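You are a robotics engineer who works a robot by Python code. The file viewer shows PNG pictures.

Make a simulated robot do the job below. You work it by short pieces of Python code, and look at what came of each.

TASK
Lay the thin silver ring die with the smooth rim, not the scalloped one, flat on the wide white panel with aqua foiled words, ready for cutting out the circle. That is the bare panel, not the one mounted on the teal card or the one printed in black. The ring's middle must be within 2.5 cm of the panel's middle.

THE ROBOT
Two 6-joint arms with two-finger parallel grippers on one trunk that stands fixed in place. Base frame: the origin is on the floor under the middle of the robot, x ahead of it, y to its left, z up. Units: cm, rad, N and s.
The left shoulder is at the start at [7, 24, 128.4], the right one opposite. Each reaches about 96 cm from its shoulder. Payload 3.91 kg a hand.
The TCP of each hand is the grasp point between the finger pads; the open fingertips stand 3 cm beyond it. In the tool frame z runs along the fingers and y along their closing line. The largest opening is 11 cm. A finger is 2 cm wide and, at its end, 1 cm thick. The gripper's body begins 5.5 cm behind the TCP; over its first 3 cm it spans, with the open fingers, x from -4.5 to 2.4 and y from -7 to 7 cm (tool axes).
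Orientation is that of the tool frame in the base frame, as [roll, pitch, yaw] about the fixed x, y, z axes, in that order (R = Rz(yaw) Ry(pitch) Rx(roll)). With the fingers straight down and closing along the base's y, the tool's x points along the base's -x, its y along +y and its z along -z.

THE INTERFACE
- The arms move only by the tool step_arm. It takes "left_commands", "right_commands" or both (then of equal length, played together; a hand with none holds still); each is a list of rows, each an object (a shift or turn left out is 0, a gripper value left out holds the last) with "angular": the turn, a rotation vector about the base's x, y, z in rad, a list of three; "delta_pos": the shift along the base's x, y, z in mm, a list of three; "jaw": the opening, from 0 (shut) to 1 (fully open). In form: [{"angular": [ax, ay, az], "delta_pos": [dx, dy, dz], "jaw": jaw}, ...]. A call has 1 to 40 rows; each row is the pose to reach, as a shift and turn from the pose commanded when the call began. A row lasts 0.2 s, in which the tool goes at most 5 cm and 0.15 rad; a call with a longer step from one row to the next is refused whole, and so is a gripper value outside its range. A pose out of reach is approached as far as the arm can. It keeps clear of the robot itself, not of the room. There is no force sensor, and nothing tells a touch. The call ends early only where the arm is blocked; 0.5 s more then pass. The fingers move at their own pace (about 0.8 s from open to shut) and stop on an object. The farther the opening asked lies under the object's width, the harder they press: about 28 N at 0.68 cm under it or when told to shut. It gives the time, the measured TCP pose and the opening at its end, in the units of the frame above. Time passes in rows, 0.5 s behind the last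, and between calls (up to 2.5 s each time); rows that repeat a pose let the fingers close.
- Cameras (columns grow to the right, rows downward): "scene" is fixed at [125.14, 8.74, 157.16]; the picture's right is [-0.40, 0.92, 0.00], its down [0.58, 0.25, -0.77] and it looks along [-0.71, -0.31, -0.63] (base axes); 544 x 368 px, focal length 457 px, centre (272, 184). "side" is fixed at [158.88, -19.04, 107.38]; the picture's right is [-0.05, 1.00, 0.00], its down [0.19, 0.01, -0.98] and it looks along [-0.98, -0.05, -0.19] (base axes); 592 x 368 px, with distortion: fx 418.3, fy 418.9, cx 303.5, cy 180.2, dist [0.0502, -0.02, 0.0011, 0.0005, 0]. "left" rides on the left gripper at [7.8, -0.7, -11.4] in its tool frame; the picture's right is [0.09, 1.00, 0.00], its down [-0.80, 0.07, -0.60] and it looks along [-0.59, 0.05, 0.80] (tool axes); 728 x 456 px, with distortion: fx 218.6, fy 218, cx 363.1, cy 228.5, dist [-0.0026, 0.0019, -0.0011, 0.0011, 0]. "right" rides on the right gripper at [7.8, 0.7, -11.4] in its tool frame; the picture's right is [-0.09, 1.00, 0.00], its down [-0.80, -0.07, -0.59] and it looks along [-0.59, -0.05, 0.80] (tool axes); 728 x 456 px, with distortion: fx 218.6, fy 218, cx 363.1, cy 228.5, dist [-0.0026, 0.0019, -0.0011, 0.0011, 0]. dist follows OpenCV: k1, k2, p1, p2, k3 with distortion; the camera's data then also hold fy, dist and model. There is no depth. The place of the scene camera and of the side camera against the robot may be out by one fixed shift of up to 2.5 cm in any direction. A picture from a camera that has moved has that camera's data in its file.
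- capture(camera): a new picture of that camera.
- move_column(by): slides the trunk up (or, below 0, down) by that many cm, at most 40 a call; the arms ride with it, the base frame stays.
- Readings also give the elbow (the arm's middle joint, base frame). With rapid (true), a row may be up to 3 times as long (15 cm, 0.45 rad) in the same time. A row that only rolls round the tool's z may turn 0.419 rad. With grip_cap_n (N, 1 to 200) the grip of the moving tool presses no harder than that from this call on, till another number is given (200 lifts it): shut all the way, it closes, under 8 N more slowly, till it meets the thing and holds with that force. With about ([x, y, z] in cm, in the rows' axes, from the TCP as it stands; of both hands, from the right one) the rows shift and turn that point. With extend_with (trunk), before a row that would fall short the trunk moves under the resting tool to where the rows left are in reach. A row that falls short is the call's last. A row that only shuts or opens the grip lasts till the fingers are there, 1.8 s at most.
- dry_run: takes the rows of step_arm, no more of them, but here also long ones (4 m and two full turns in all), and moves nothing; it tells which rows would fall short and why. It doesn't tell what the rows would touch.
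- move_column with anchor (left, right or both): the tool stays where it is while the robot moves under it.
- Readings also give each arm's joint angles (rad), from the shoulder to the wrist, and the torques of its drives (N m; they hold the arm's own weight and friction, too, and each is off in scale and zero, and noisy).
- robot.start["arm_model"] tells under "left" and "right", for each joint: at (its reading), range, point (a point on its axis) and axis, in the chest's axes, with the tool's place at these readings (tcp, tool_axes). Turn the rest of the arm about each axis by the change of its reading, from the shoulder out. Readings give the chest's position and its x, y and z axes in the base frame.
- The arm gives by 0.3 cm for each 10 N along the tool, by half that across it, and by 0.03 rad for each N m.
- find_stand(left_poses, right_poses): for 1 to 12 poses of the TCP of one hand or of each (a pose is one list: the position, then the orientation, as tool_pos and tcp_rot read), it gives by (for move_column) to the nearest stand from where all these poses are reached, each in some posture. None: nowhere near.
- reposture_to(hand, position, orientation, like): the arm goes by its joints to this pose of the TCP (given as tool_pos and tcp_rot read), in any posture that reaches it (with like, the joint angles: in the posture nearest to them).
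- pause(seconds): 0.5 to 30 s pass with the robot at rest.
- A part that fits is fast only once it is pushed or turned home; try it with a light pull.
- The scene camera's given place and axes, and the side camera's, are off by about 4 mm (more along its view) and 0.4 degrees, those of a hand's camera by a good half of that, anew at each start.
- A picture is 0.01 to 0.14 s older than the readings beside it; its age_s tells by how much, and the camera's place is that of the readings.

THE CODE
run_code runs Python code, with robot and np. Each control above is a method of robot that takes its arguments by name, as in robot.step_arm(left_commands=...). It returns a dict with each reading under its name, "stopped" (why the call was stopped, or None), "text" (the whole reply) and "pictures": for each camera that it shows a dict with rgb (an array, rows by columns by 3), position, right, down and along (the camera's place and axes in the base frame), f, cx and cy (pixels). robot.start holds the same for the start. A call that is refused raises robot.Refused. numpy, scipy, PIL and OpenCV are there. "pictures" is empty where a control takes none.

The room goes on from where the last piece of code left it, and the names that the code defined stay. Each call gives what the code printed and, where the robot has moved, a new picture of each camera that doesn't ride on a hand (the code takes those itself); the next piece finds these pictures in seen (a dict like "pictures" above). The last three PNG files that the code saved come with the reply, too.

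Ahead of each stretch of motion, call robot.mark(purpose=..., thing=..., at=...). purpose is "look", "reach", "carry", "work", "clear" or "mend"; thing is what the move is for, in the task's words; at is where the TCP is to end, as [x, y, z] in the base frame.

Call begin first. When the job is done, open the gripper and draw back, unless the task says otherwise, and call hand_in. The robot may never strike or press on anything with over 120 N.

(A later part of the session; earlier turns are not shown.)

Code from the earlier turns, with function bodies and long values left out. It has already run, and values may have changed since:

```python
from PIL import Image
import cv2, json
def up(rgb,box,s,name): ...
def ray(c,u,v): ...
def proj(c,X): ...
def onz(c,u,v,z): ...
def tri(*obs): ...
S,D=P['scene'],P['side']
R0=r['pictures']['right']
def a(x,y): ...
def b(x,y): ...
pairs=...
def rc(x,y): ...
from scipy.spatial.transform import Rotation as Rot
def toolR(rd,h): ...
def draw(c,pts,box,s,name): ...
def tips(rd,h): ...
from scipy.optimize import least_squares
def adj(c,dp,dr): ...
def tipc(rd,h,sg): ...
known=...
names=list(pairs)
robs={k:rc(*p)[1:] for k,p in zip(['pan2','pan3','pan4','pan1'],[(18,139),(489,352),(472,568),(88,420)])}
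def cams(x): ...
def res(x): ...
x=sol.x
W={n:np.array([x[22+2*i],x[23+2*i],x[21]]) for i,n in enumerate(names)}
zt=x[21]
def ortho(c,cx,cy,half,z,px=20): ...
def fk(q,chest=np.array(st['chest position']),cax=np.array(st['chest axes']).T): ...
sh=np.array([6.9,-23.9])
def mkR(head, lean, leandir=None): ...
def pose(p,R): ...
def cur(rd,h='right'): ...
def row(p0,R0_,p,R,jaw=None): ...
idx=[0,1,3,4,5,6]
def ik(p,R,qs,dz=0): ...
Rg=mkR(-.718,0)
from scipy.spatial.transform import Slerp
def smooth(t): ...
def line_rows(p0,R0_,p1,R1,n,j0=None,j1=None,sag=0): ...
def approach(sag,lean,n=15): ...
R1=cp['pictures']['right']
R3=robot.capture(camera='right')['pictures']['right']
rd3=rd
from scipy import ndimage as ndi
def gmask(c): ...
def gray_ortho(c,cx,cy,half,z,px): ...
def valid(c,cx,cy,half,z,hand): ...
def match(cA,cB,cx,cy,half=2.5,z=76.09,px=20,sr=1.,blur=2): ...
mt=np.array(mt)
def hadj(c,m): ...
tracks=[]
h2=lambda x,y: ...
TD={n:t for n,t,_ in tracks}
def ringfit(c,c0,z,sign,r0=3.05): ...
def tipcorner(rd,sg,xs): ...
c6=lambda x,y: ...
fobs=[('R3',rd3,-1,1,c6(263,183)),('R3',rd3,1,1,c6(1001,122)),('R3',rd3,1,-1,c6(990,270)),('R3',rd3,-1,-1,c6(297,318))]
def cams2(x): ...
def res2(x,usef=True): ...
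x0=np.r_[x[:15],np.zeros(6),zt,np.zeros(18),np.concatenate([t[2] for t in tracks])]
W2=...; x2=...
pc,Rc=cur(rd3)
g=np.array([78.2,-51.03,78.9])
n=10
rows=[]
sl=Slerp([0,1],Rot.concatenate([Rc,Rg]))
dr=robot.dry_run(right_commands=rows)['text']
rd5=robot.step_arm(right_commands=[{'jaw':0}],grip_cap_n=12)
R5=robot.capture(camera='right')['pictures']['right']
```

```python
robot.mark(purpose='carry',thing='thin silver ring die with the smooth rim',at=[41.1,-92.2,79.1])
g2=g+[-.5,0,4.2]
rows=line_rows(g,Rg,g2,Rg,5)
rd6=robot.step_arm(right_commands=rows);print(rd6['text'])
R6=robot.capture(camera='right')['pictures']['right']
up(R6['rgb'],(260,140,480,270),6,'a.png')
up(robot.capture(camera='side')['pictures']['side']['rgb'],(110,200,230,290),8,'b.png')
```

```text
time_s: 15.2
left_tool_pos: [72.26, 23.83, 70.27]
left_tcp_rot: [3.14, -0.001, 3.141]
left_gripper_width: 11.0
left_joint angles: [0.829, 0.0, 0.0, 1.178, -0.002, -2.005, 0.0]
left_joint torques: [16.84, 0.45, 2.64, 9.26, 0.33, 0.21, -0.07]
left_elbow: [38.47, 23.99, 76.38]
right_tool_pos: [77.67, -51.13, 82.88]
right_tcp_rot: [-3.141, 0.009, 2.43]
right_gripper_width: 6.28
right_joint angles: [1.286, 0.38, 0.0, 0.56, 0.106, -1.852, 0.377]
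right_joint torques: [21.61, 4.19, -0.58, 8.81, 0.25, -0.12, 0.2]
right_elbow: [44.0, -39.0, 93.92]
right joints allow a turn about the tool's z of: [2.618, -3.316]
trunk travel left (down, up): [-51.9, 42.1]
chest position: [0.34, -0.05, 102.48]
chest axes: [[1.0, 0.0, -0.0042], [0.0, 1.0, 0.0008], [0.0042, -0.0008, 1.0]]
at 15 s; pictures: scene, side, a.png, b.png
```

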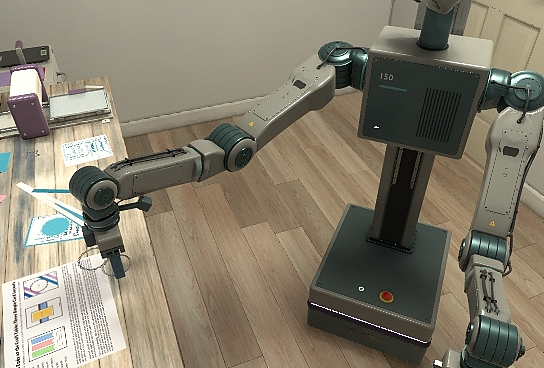

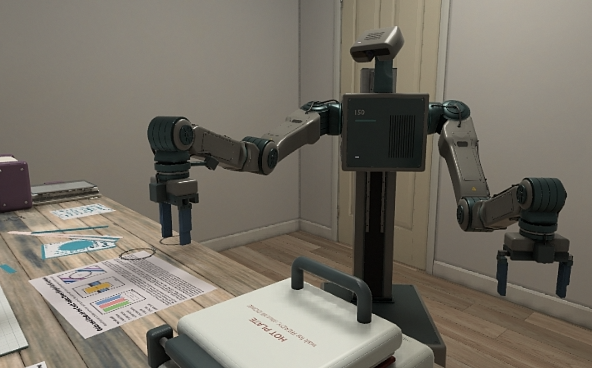

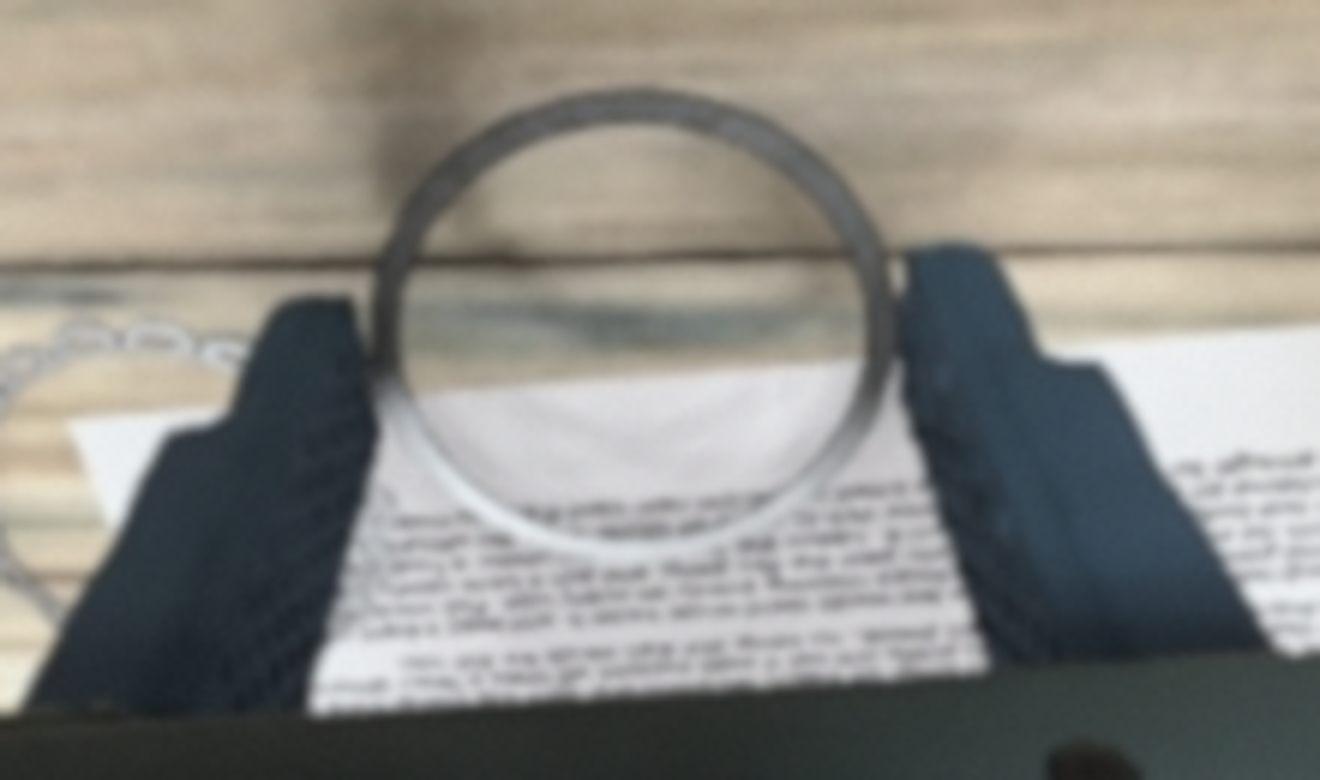

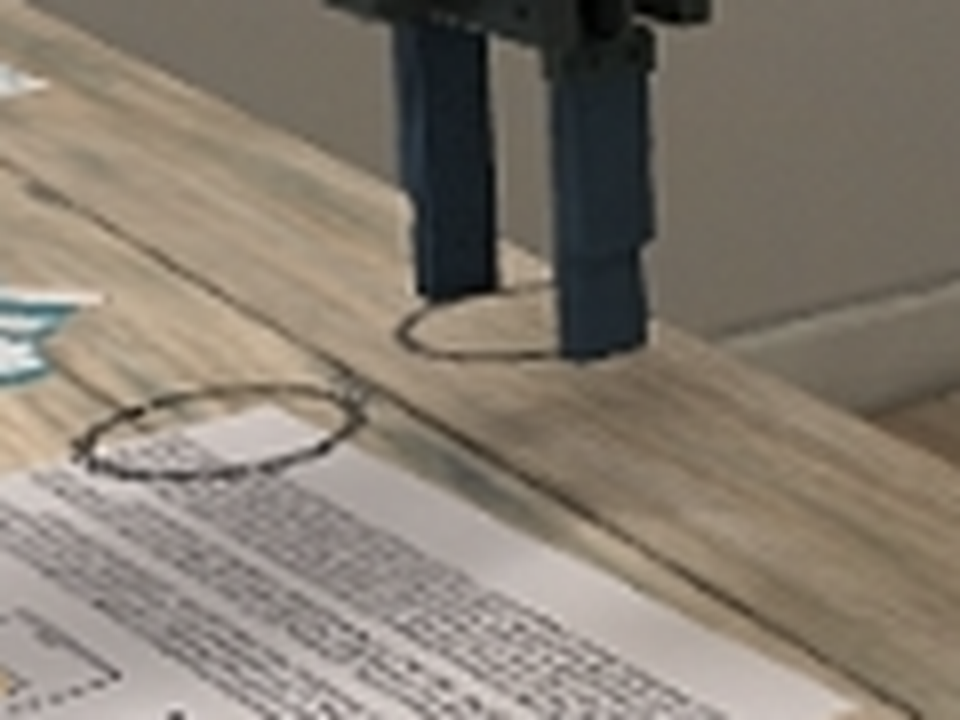

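```python
pc,Rc=cur(rd6)
panc=np.mean([W2['pan%d'%i] for i in(1,2,3,4)],0)
d0=pc[:2]-sh;d1=panc[:2]-sh
a0,a1=np.arctan2(d0[1],d0[0]),np.arctan2(d1[1],d1[0]);r0=np.linalg.norm(d0);r1=75.8
n=22;rows=[];q=np.array(rd6['right_joint angles']);qs=[]
for i in range(1,n+1):
    s=smooth(i/n);rr_=r0+(r1-r0)*s-1.0*np.sin(np.pi*s);aa=a0+(a1-a0)*s
    p=np.r_[sh+rr_*np.array([np.cos(aa),np.sin(aa)]),pc[2]+(82.4-pc[2])*s]
    rows.append(row(pc,Rc,p,Rc));q,e=ik(p,Rc,q,-26);qs.append(q[idx])
print(p,np.array(qs)[::3].T.round(2))
dr=robot.dry_run(right_commands=rows)['text'];print(dr)
if 'every row' in dr:
    robot.mark(purpose='carry',thing='thin silver ring die with the smooth rim',at=[40.8,-92.3,79.1])
    rd7=robot.step_arm(right_commands=rows);print(rd7['text'])
    R7=robot.capture(camera='right')['pictures']['right']
    Image.fromarray(R7['rgb']).resize((1456,912),Image.BICUBIC).save('a.png')
    Image.fromarray(ortho(hadj(R7,x2[15:21]),*panc[:2],12,76.0,40)).save('b.png')
```

```text
[ 40.52633382 -91.83312648  82.4       ] [[ 1.32  1.29  1.25  1.19  1.13  1.07  1.02  1.  ]
 [ 0.38  0.45  0.57  0.72  0.89  1.03  1.13  1.17]
 [ 0.49  0.52  0.57  0.61  0.6   0.56  0.51  0.49]
 [ 0.09  0.12  0.18  0.26  0.35  0.44  0.51  0.54]
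 [-1.82 -1.83 -1.86 -1.87 -1.85 -1.82 -1.79 -1.78]
 [ 0.36  0.31  0.22  0.11 -0.02 -0.14 -0.23 -0.27]]
every row is in reach
time_s: 19.9
left_tool_pos: [72.39, 23.97, 70.35]
left_tcp_rot: [3.14, -0.001, 3.141]
left_gripper_width: 11.0
left_joint angles: [0.829, 0.002, 0.0, 1.173, 0.002, -2.002, 0.0]
left_joint torques: [15.9, 0.8, 1.36, 9.12, 0.26, 0.08, -0.05]
left_elbow: [38.81, 24.16, 76.15]
right_tool_pos: [40.72, -91.95, 82.52]
right_tcp_rot: [-3.141, 0.009, 2.43]
right_gripper_width: 6.28
right_joint angles: [0.965, 1.18, 0.0, 0.527, 0.576, -1.787, -0.25]
right_joint torques: [8.9, 19.51, -0.07, 7.71, 0.3, -0.01, 0.24]
right_elbow: [21.0, -61.92, 95.24]
right joints allow a turn about the tool's z of: [3.142, -2.618]
trunk travel left (down, up): [-51.9, 42.1]
chest position: [0.39, -0.19, 102.49]
chest axes: [[1.0, 0.0, -0.0032], [0.0, 1.0, 0.0021], [0.0032, -0.0021, 1.0]]
at 20 s; pictures: scene, side, a.png, b.png
```

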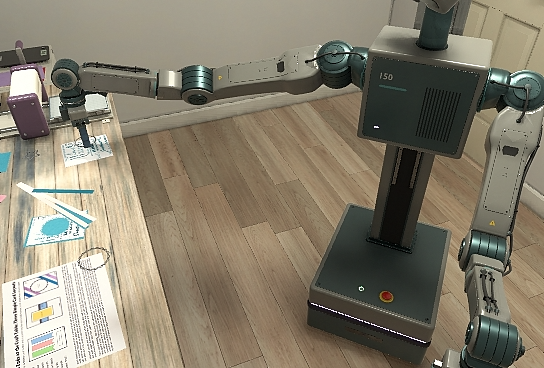

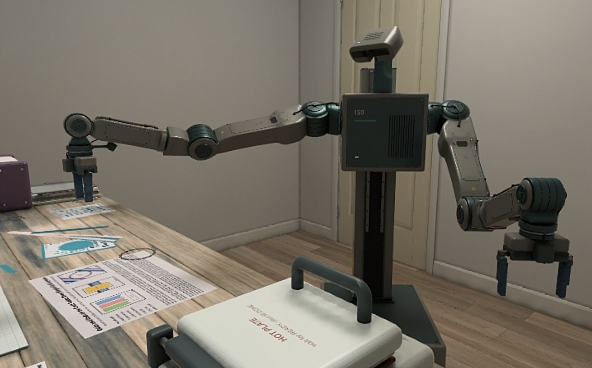

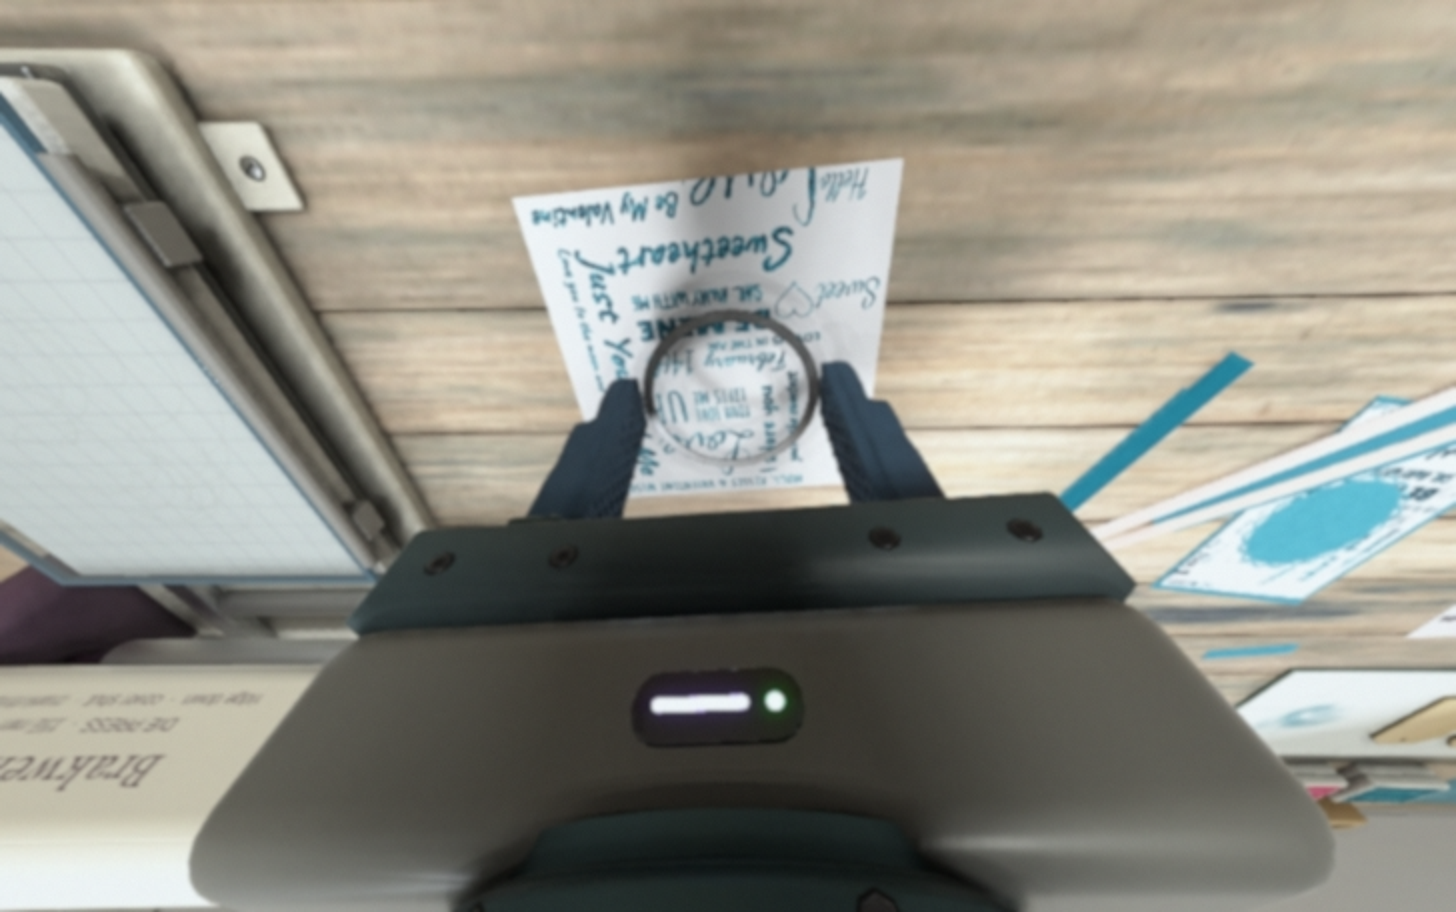

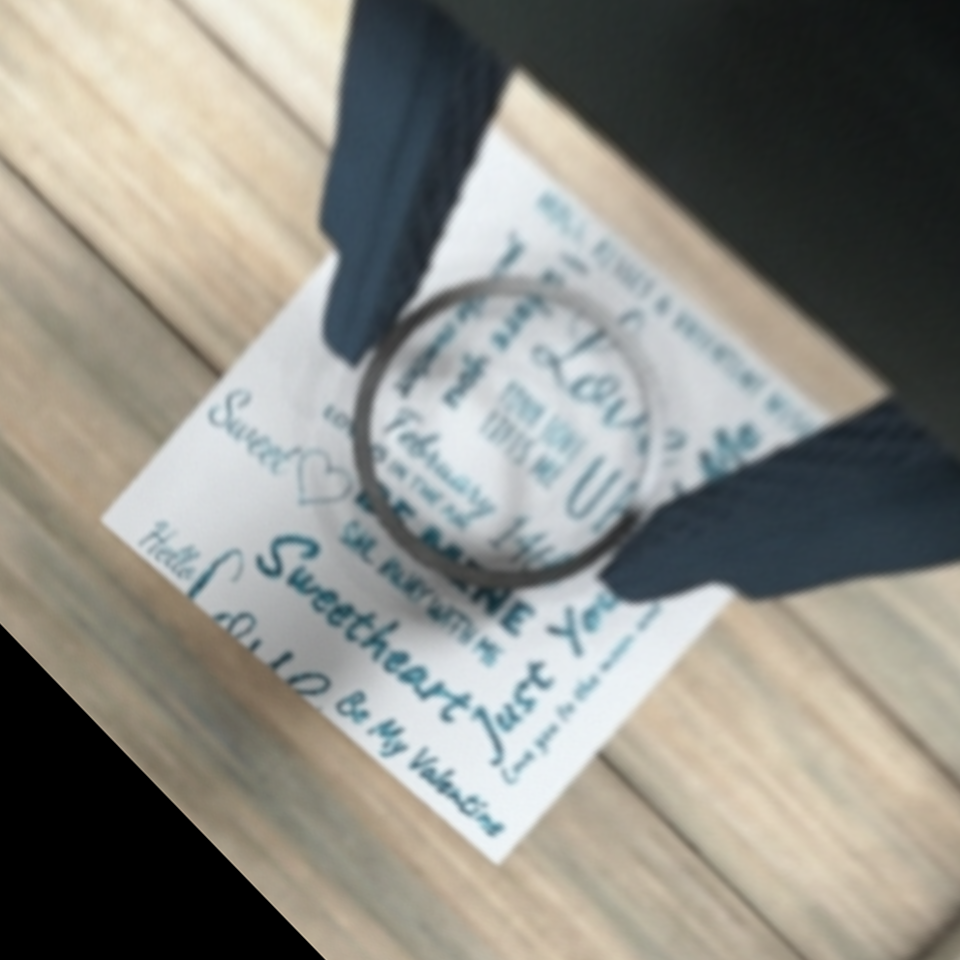

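```python
pc,Rc=cur(rd7)
tg=np.array([40.8,-92.5,79.1]);n=8;rows=[]
for i in range(1,n+1):
    t=i/n;sxy=smooth(min(1,t/.7));sz=1-(1-t)**2*(1+1.2*t)
    rows.append(row(pc,Rc,np.r_[pc[:2]+(tg[:2]-pc[:2])*sxy,pc[2]+(tg[2]-pc[2])*sz],Rc))
dr=robot.dry_run(right_commands=rows)['text'];print(dr)
if 'every row' in dr:
    robot.mark(purpose='carry',thing='thin silver ring die with the smooth rim',at=tg.tolist())
    rd8=robot.step_arm(right_commands=rows);print(rd8['text'])
    R8=robot.capture(camera='right')['pictures']['right']
    up(R8['rgb'],(220,80,520,270),4,'a.png')
    up(robot.capture(camera='side')['pictures']['side']['rgb'],(40,170,130,235),10,'b.png')
```

```text
every row is in reach
time_s: 22.4
left_tool_pos: [72.37, 23.99, 70.36]
left_tcp_rot: [3.14, -0.001, 3.141]
left_gripper_width: 11.0
left_joint angles: [0.829, 0.002, 0.0, 1.173, 0.002, -2.002, 0.0]
left_joint torques: [16.28, 1.27, 1.84, 9.32, 0.18, 0.11, 0.1]
left_elbow: [38.81, 24.16, 76.15]
right_tool_pos: [40.75, -92.21, 79.03]
right_tcp_rot: [-3.141, 0.009, 2.43]
right_gripper_width: 6.28
right_joint angles: [0.935, 1.164, 0.0, 0.469, 0.588, -1.716, -0.265]
right_joint torques: [8.43, 20.16, 0.19, 7.02, 0.29, -0.22, 0.25]
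right_elbow: [21.07, -61.76, 94.29]
right joints allow a turn about the tool's z of: [3.142, -2.618]
trunk travel left (down, up): [-51.9, 42.1]
chest position: [0.36, -0.15, 102.5]
chest axes: [[1.0, 0.0, -0.0029], [0.0, 1.0, 0.0017], [0.0029, -0.0017, 1.0]]
at 22 s; pictures: scene, side, a.png, b.png
```

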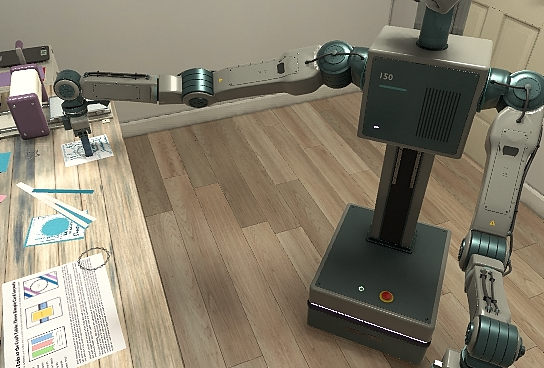

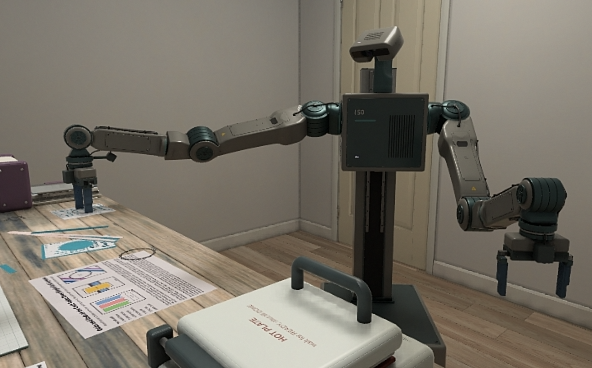

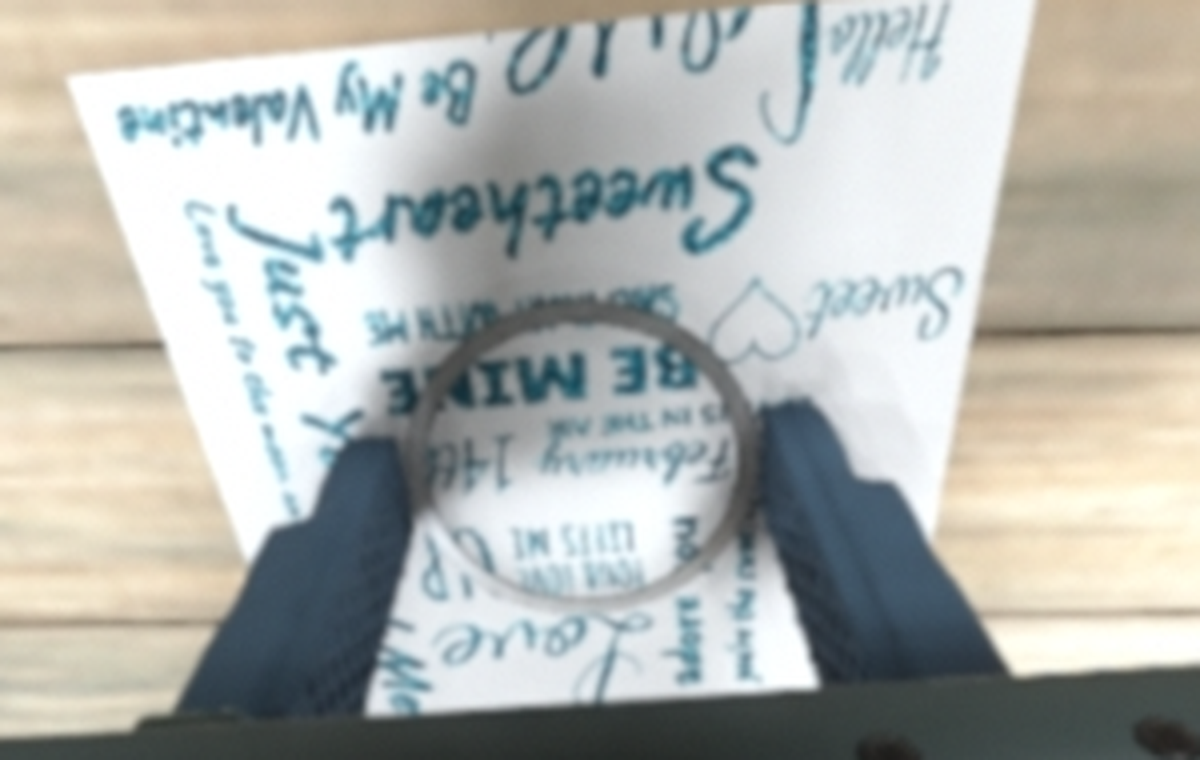

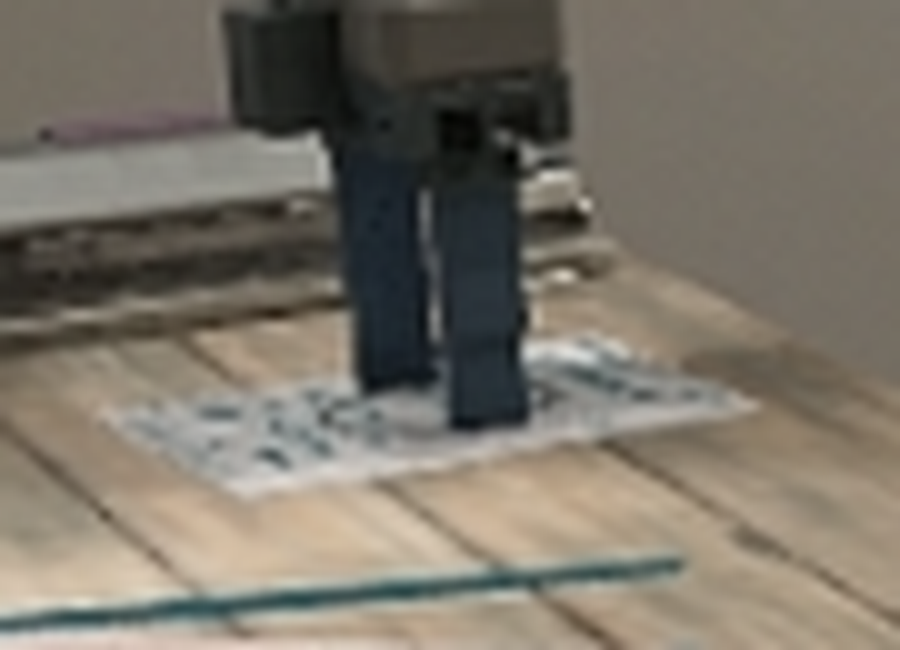

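```python
pc,Rc=cur(rd8)
ud=(pc[:2]-sh)/np.linalg.norm(pc[:2]-sh);n=10;rows=[];q=np.array(rd8['right_joint angles']);qs=[]
for i in range(1,n+1):
    t=i/n;s=smooth(t);sb=smooth(max(0,(t-.3)/.7))
    p=np.r_[pc[:2]-ud*(.4*s+2.6*sb),pc[2]+11*s]
    R=Rot.from_rotvec(-.25*sb*np.array([-ud[1],ud[0],0]))*Rc
    rows.append(row(pc,Rc,p,R,.72+.28*sb));q,e=ik(p,R,q,-26);qs.append(np.r_[q[idx],e])
print(np.array(qs).T.round(2))
dr=robot.dry_run(right_commands=rows)['text'];print(dr)
robot.mark(purpose='clear',thing='thin silver ring die with the smooth rim',at=p.round(1).tolist())
rd9=robot.step_arm(right_commands=[{'jaw':.72}]);print(rd9['right_gripper_width'],rd9['right_tool_pos'],rd9['stopped'])
R9=robot.capture(camera='right')['pictures']['right'];up(R9['rgb'],(220,80,520,270),4,'a.png')
if rd9['right_gripper_width']>7.5 and 'every row' in dr:
    rd10=robot.step_arm(right_commands=rows);print(rd10['text'])
    R10=robot.capture(camera='right')['pictures']['right']
    Image.fromarray(R10['rgb']).resize((1456,912),Image.BICUBIC).save('b.png')
    Image.fromarray(ortho(hadj(R10,x2[15:21]),*panc[:2],12,76.0,40)).save('c.png')
```

```text
[[ 1.01  1.02  1.03  1.    0.89  0.75  0.6   0.4   0.19  0.2 ]
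 [ 1.15  1.15  1.16  1.17  1.21  1.27  1.35  1.45  1.57  1.57]
 [ 0.41  0.43  0.44  0.51  0.63  0.76  0.88  0.97  1.01  1.02]
 [ 0.52  0.51  0.5   0.54  0.65  0.8   0.95  1.15  1.35  1.34]
 [-1.7  -1.72 -1.74 -1.78 -1.8  -1.79 -1.74 -1.65 -1.53 -1.53]
 [-0.29 -0.29 -0.29 -0.26 -0.2  -0.11 -0.02  0.07  0.13  0.14]
 [ 0.    0.    0.    0.    0.    0.    0.    0.    0.29  0.52]]
right hand would fall short: row 9, 10 (row 9: the arm can't take that pose from this posture; short by 0.7 cm and 0.035 rad; the last pose is in reach with the trunk moved by -5.0 cm; with extend_with the robot looks for a place from which the rows are in reach)
7.95 [40.7, -92.21, 79.03] None
at 23 s; pictures: scene, side, a.png
```

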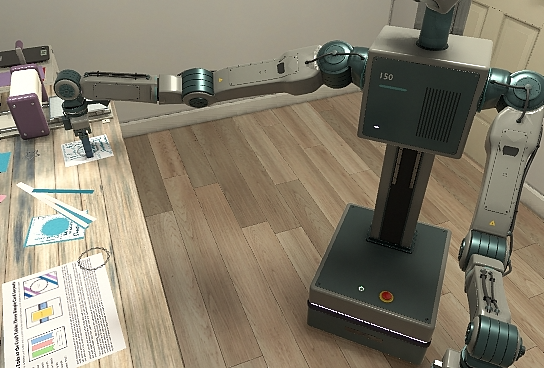

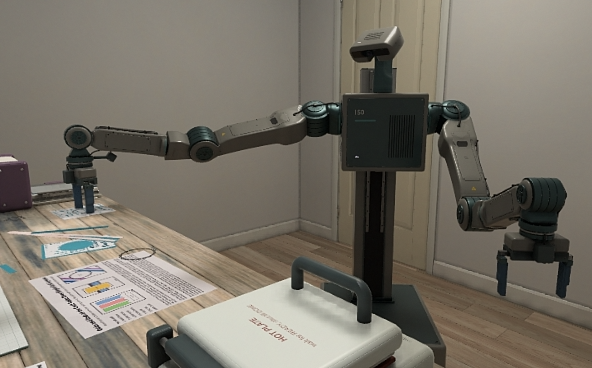

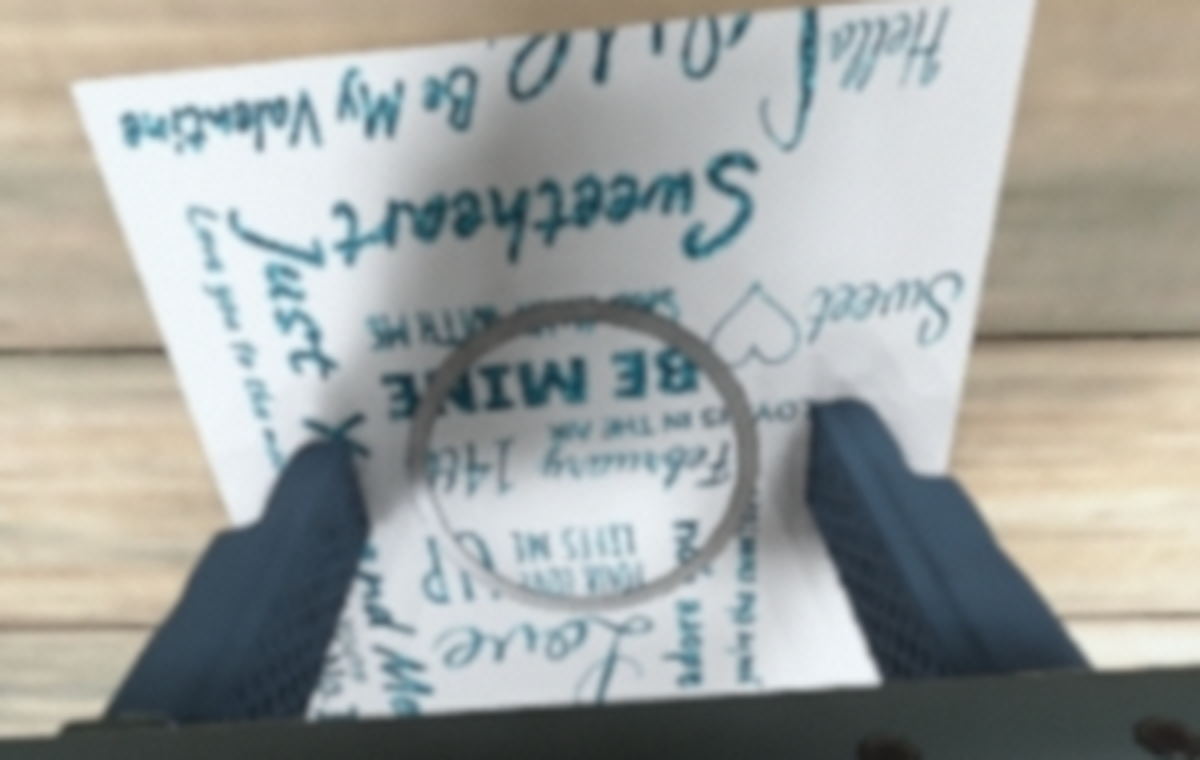

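```python
pc,Rc=cur(rd9)
n=10;rows=[];q=np.array(rd9['right_joint angles']);qs=[]
for i in range(1,n+1):
    t=i/n;s=smooth(t);sb=smooth(max(0,(t-.25)/.75))
    p=np.r_[pc[:2]-ud*.4*s+np.array([3.5,3.0])*sb,pc[2]+12*s]
    R=Rot.from_rotvec(-.15*sb*np.array([-ud[1],ud[0],0]))*Rc
    rows.append(row(pc,Rc,p,R,.72+.28*sb));q,e=ik(p,R,q,-26);qs.append(np.r_[q[idx],e])
print(np.array(qs).T.round(2))
dr=robot.dry_run(right_commands=rows)['text'];print(dr)
if 'every row' in dr:
    robot.mark(purpose='clear',thing='thin silver ring die with the smooth rim',at=p.round(1).tolist())
    rd10=robot.step_arm(right_commands=rows);print(rd10['text'])
    R10=robot.capture(camera='right')['pictures']['right']
    Image.fromarray(R10['rgb']).resize((1456,912),Image.BICUBIC).save('b.png')
    Image.fromarray(ortho(hadj(R10,x2[15:21]),*panc[:2],12,76.0,40)).save('c.png')
```

```text
[[ 1.02  1.03  1.04  1.02  0.99  0.97  0.96  0.95  0.95  0.95]
 [ 1.15  1.15  1.16  1.17  1.18  1.18  1.19  1.19  1.19  1.19]
 [ 0.41  0.42  0.44  0.5   0.58  0.66  0.72  0.77  0.8   0.82]
 [ 0.51  0.5   0.49  0.51  0.55  0.58  0.59  0.6   0.6   0.6 ]
 [-1.7  -1.72 -1.75 -1.78 -1.82 -1.84 -1.86 -1.87 -1.88 -1.89]
 [-0.29 -0.29 -0.29 -0.26 -0.22 -0.18 -0.15 -0.12 -0.1  -0.1 ]
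 [ 0.    0.    0.    0.    0.    0.    0.    0.    0.    0.  ]]
every row is in reach
time_s: 25.6
left_tool_pos: [72.39, 23.97, 70.35]
left_tcp_rot: [3.14, -0.001, 3.141]
left_gripper_width: 11.0
left_joint angles: [0.829, 0.002, 0.0, 1.173, 0.002, -2.002, 0.0]
left_joint torques: [16.32, 0.68, 1.65, 9.62, 0.32, 0.09, 0.04]
left_elbow: [38.81, 24.16, 76.15]
right_tool_pos: [44.16, -89.04, 91.0]
right_tcp_rot: [-3.081, 0.144, 2.434]
right_gripper_width: 10.87
right_joint angles: [0.927, 1.206, 0.0, 0.838, 0.627, -1.887, -0.086]
right_joint torques: [9.59, 20.87, -0.19, 7.73, 0.26, 0.06, 0.19]
right_elbow: [19.74, -62.31, 95.43]
right joints allow a turn about the tool's z of: [2.967, -2.793]
trunk travel left (down, up): [-51.9, 42.1]
chest position: [0.39, -0.17, 102.49]
chest axes: [[1.0, 0.0, -0.0033], [0.0, 1.0, 0.002], [0.0033, -0.002, 1.0]]
at 26 s; pictures: scene, side, b.png, c.png
```

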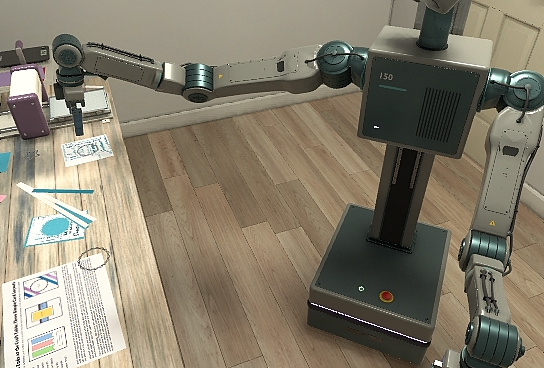

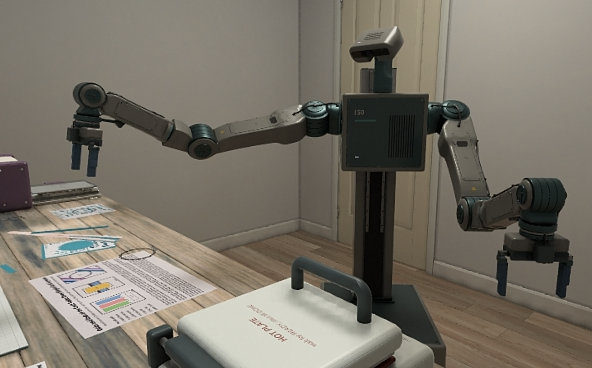

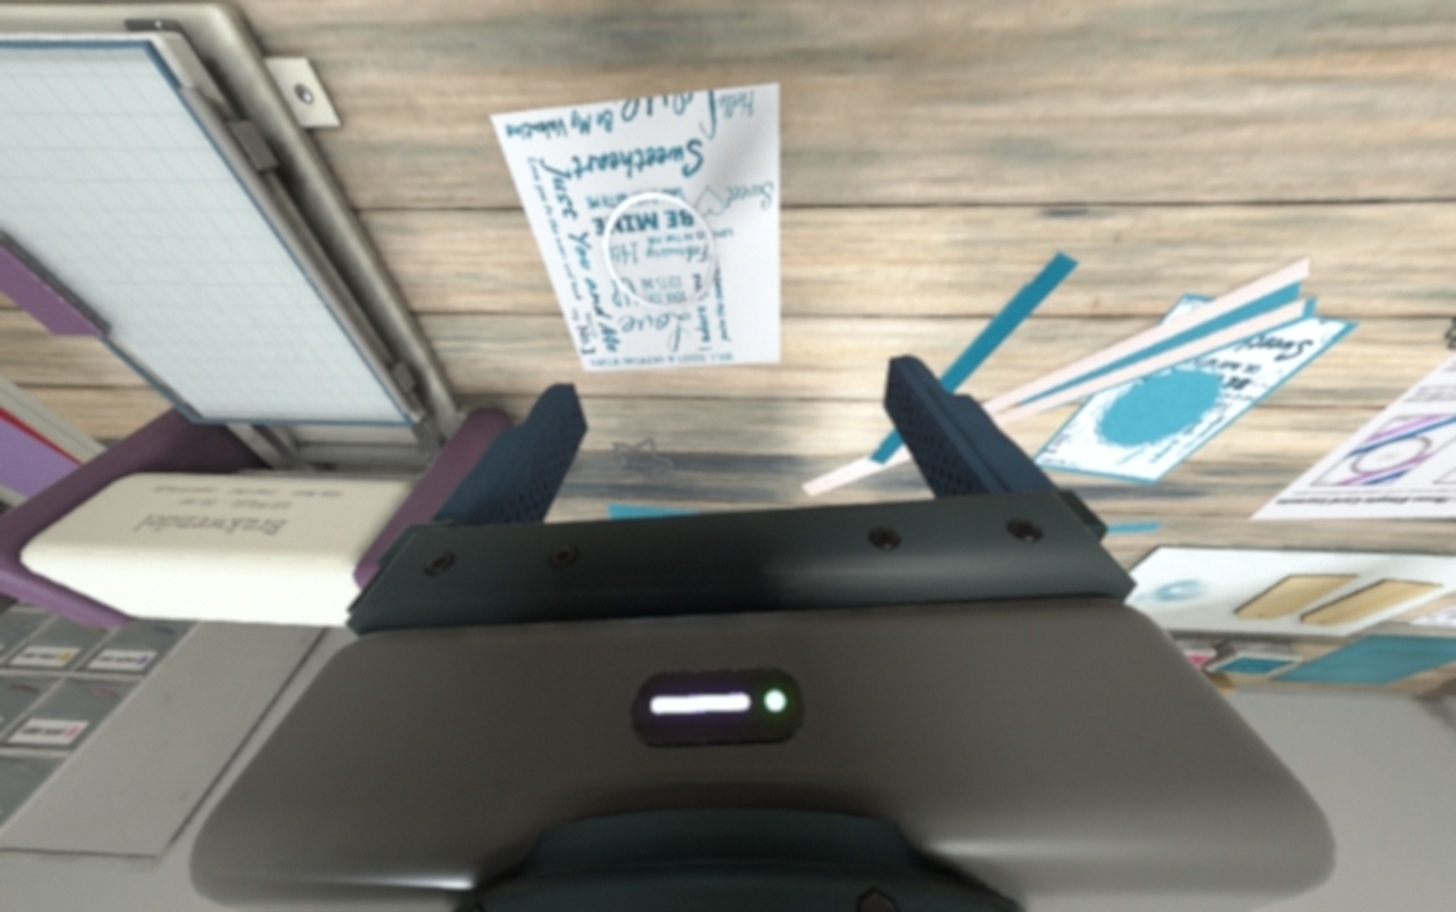

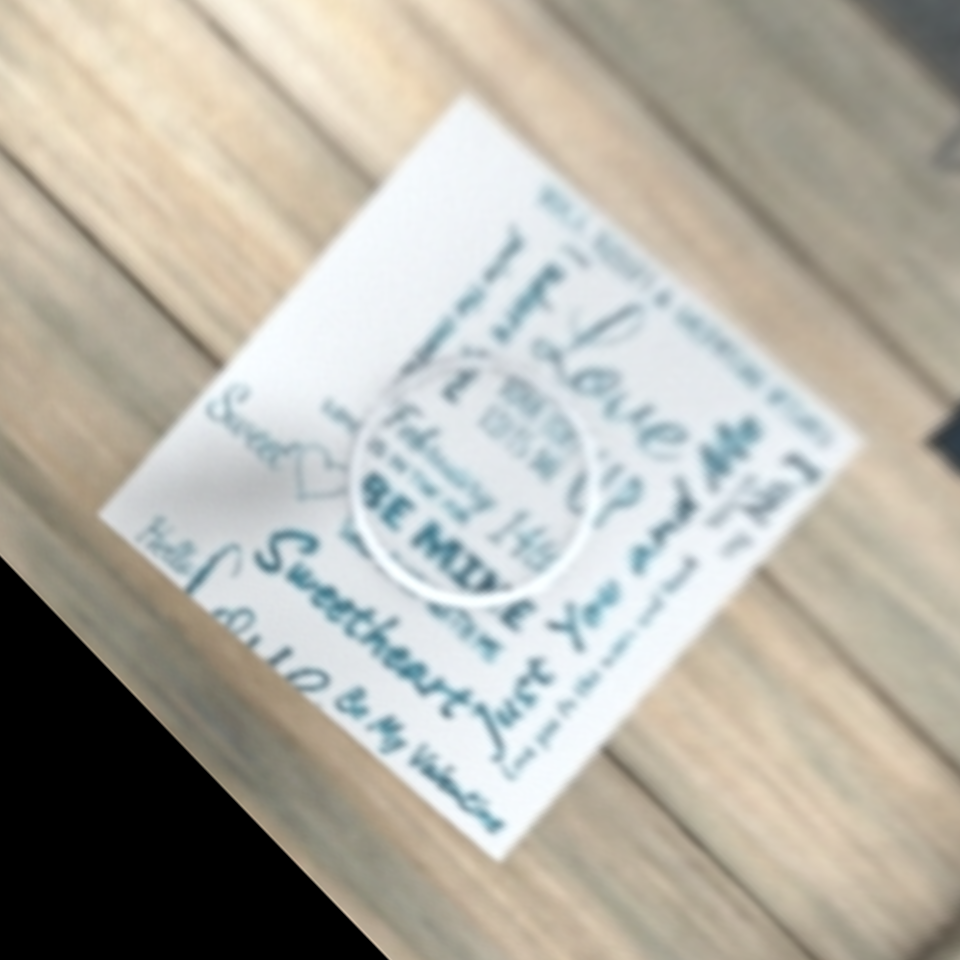

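Request:
hand_in()

```text
Handed in.
```

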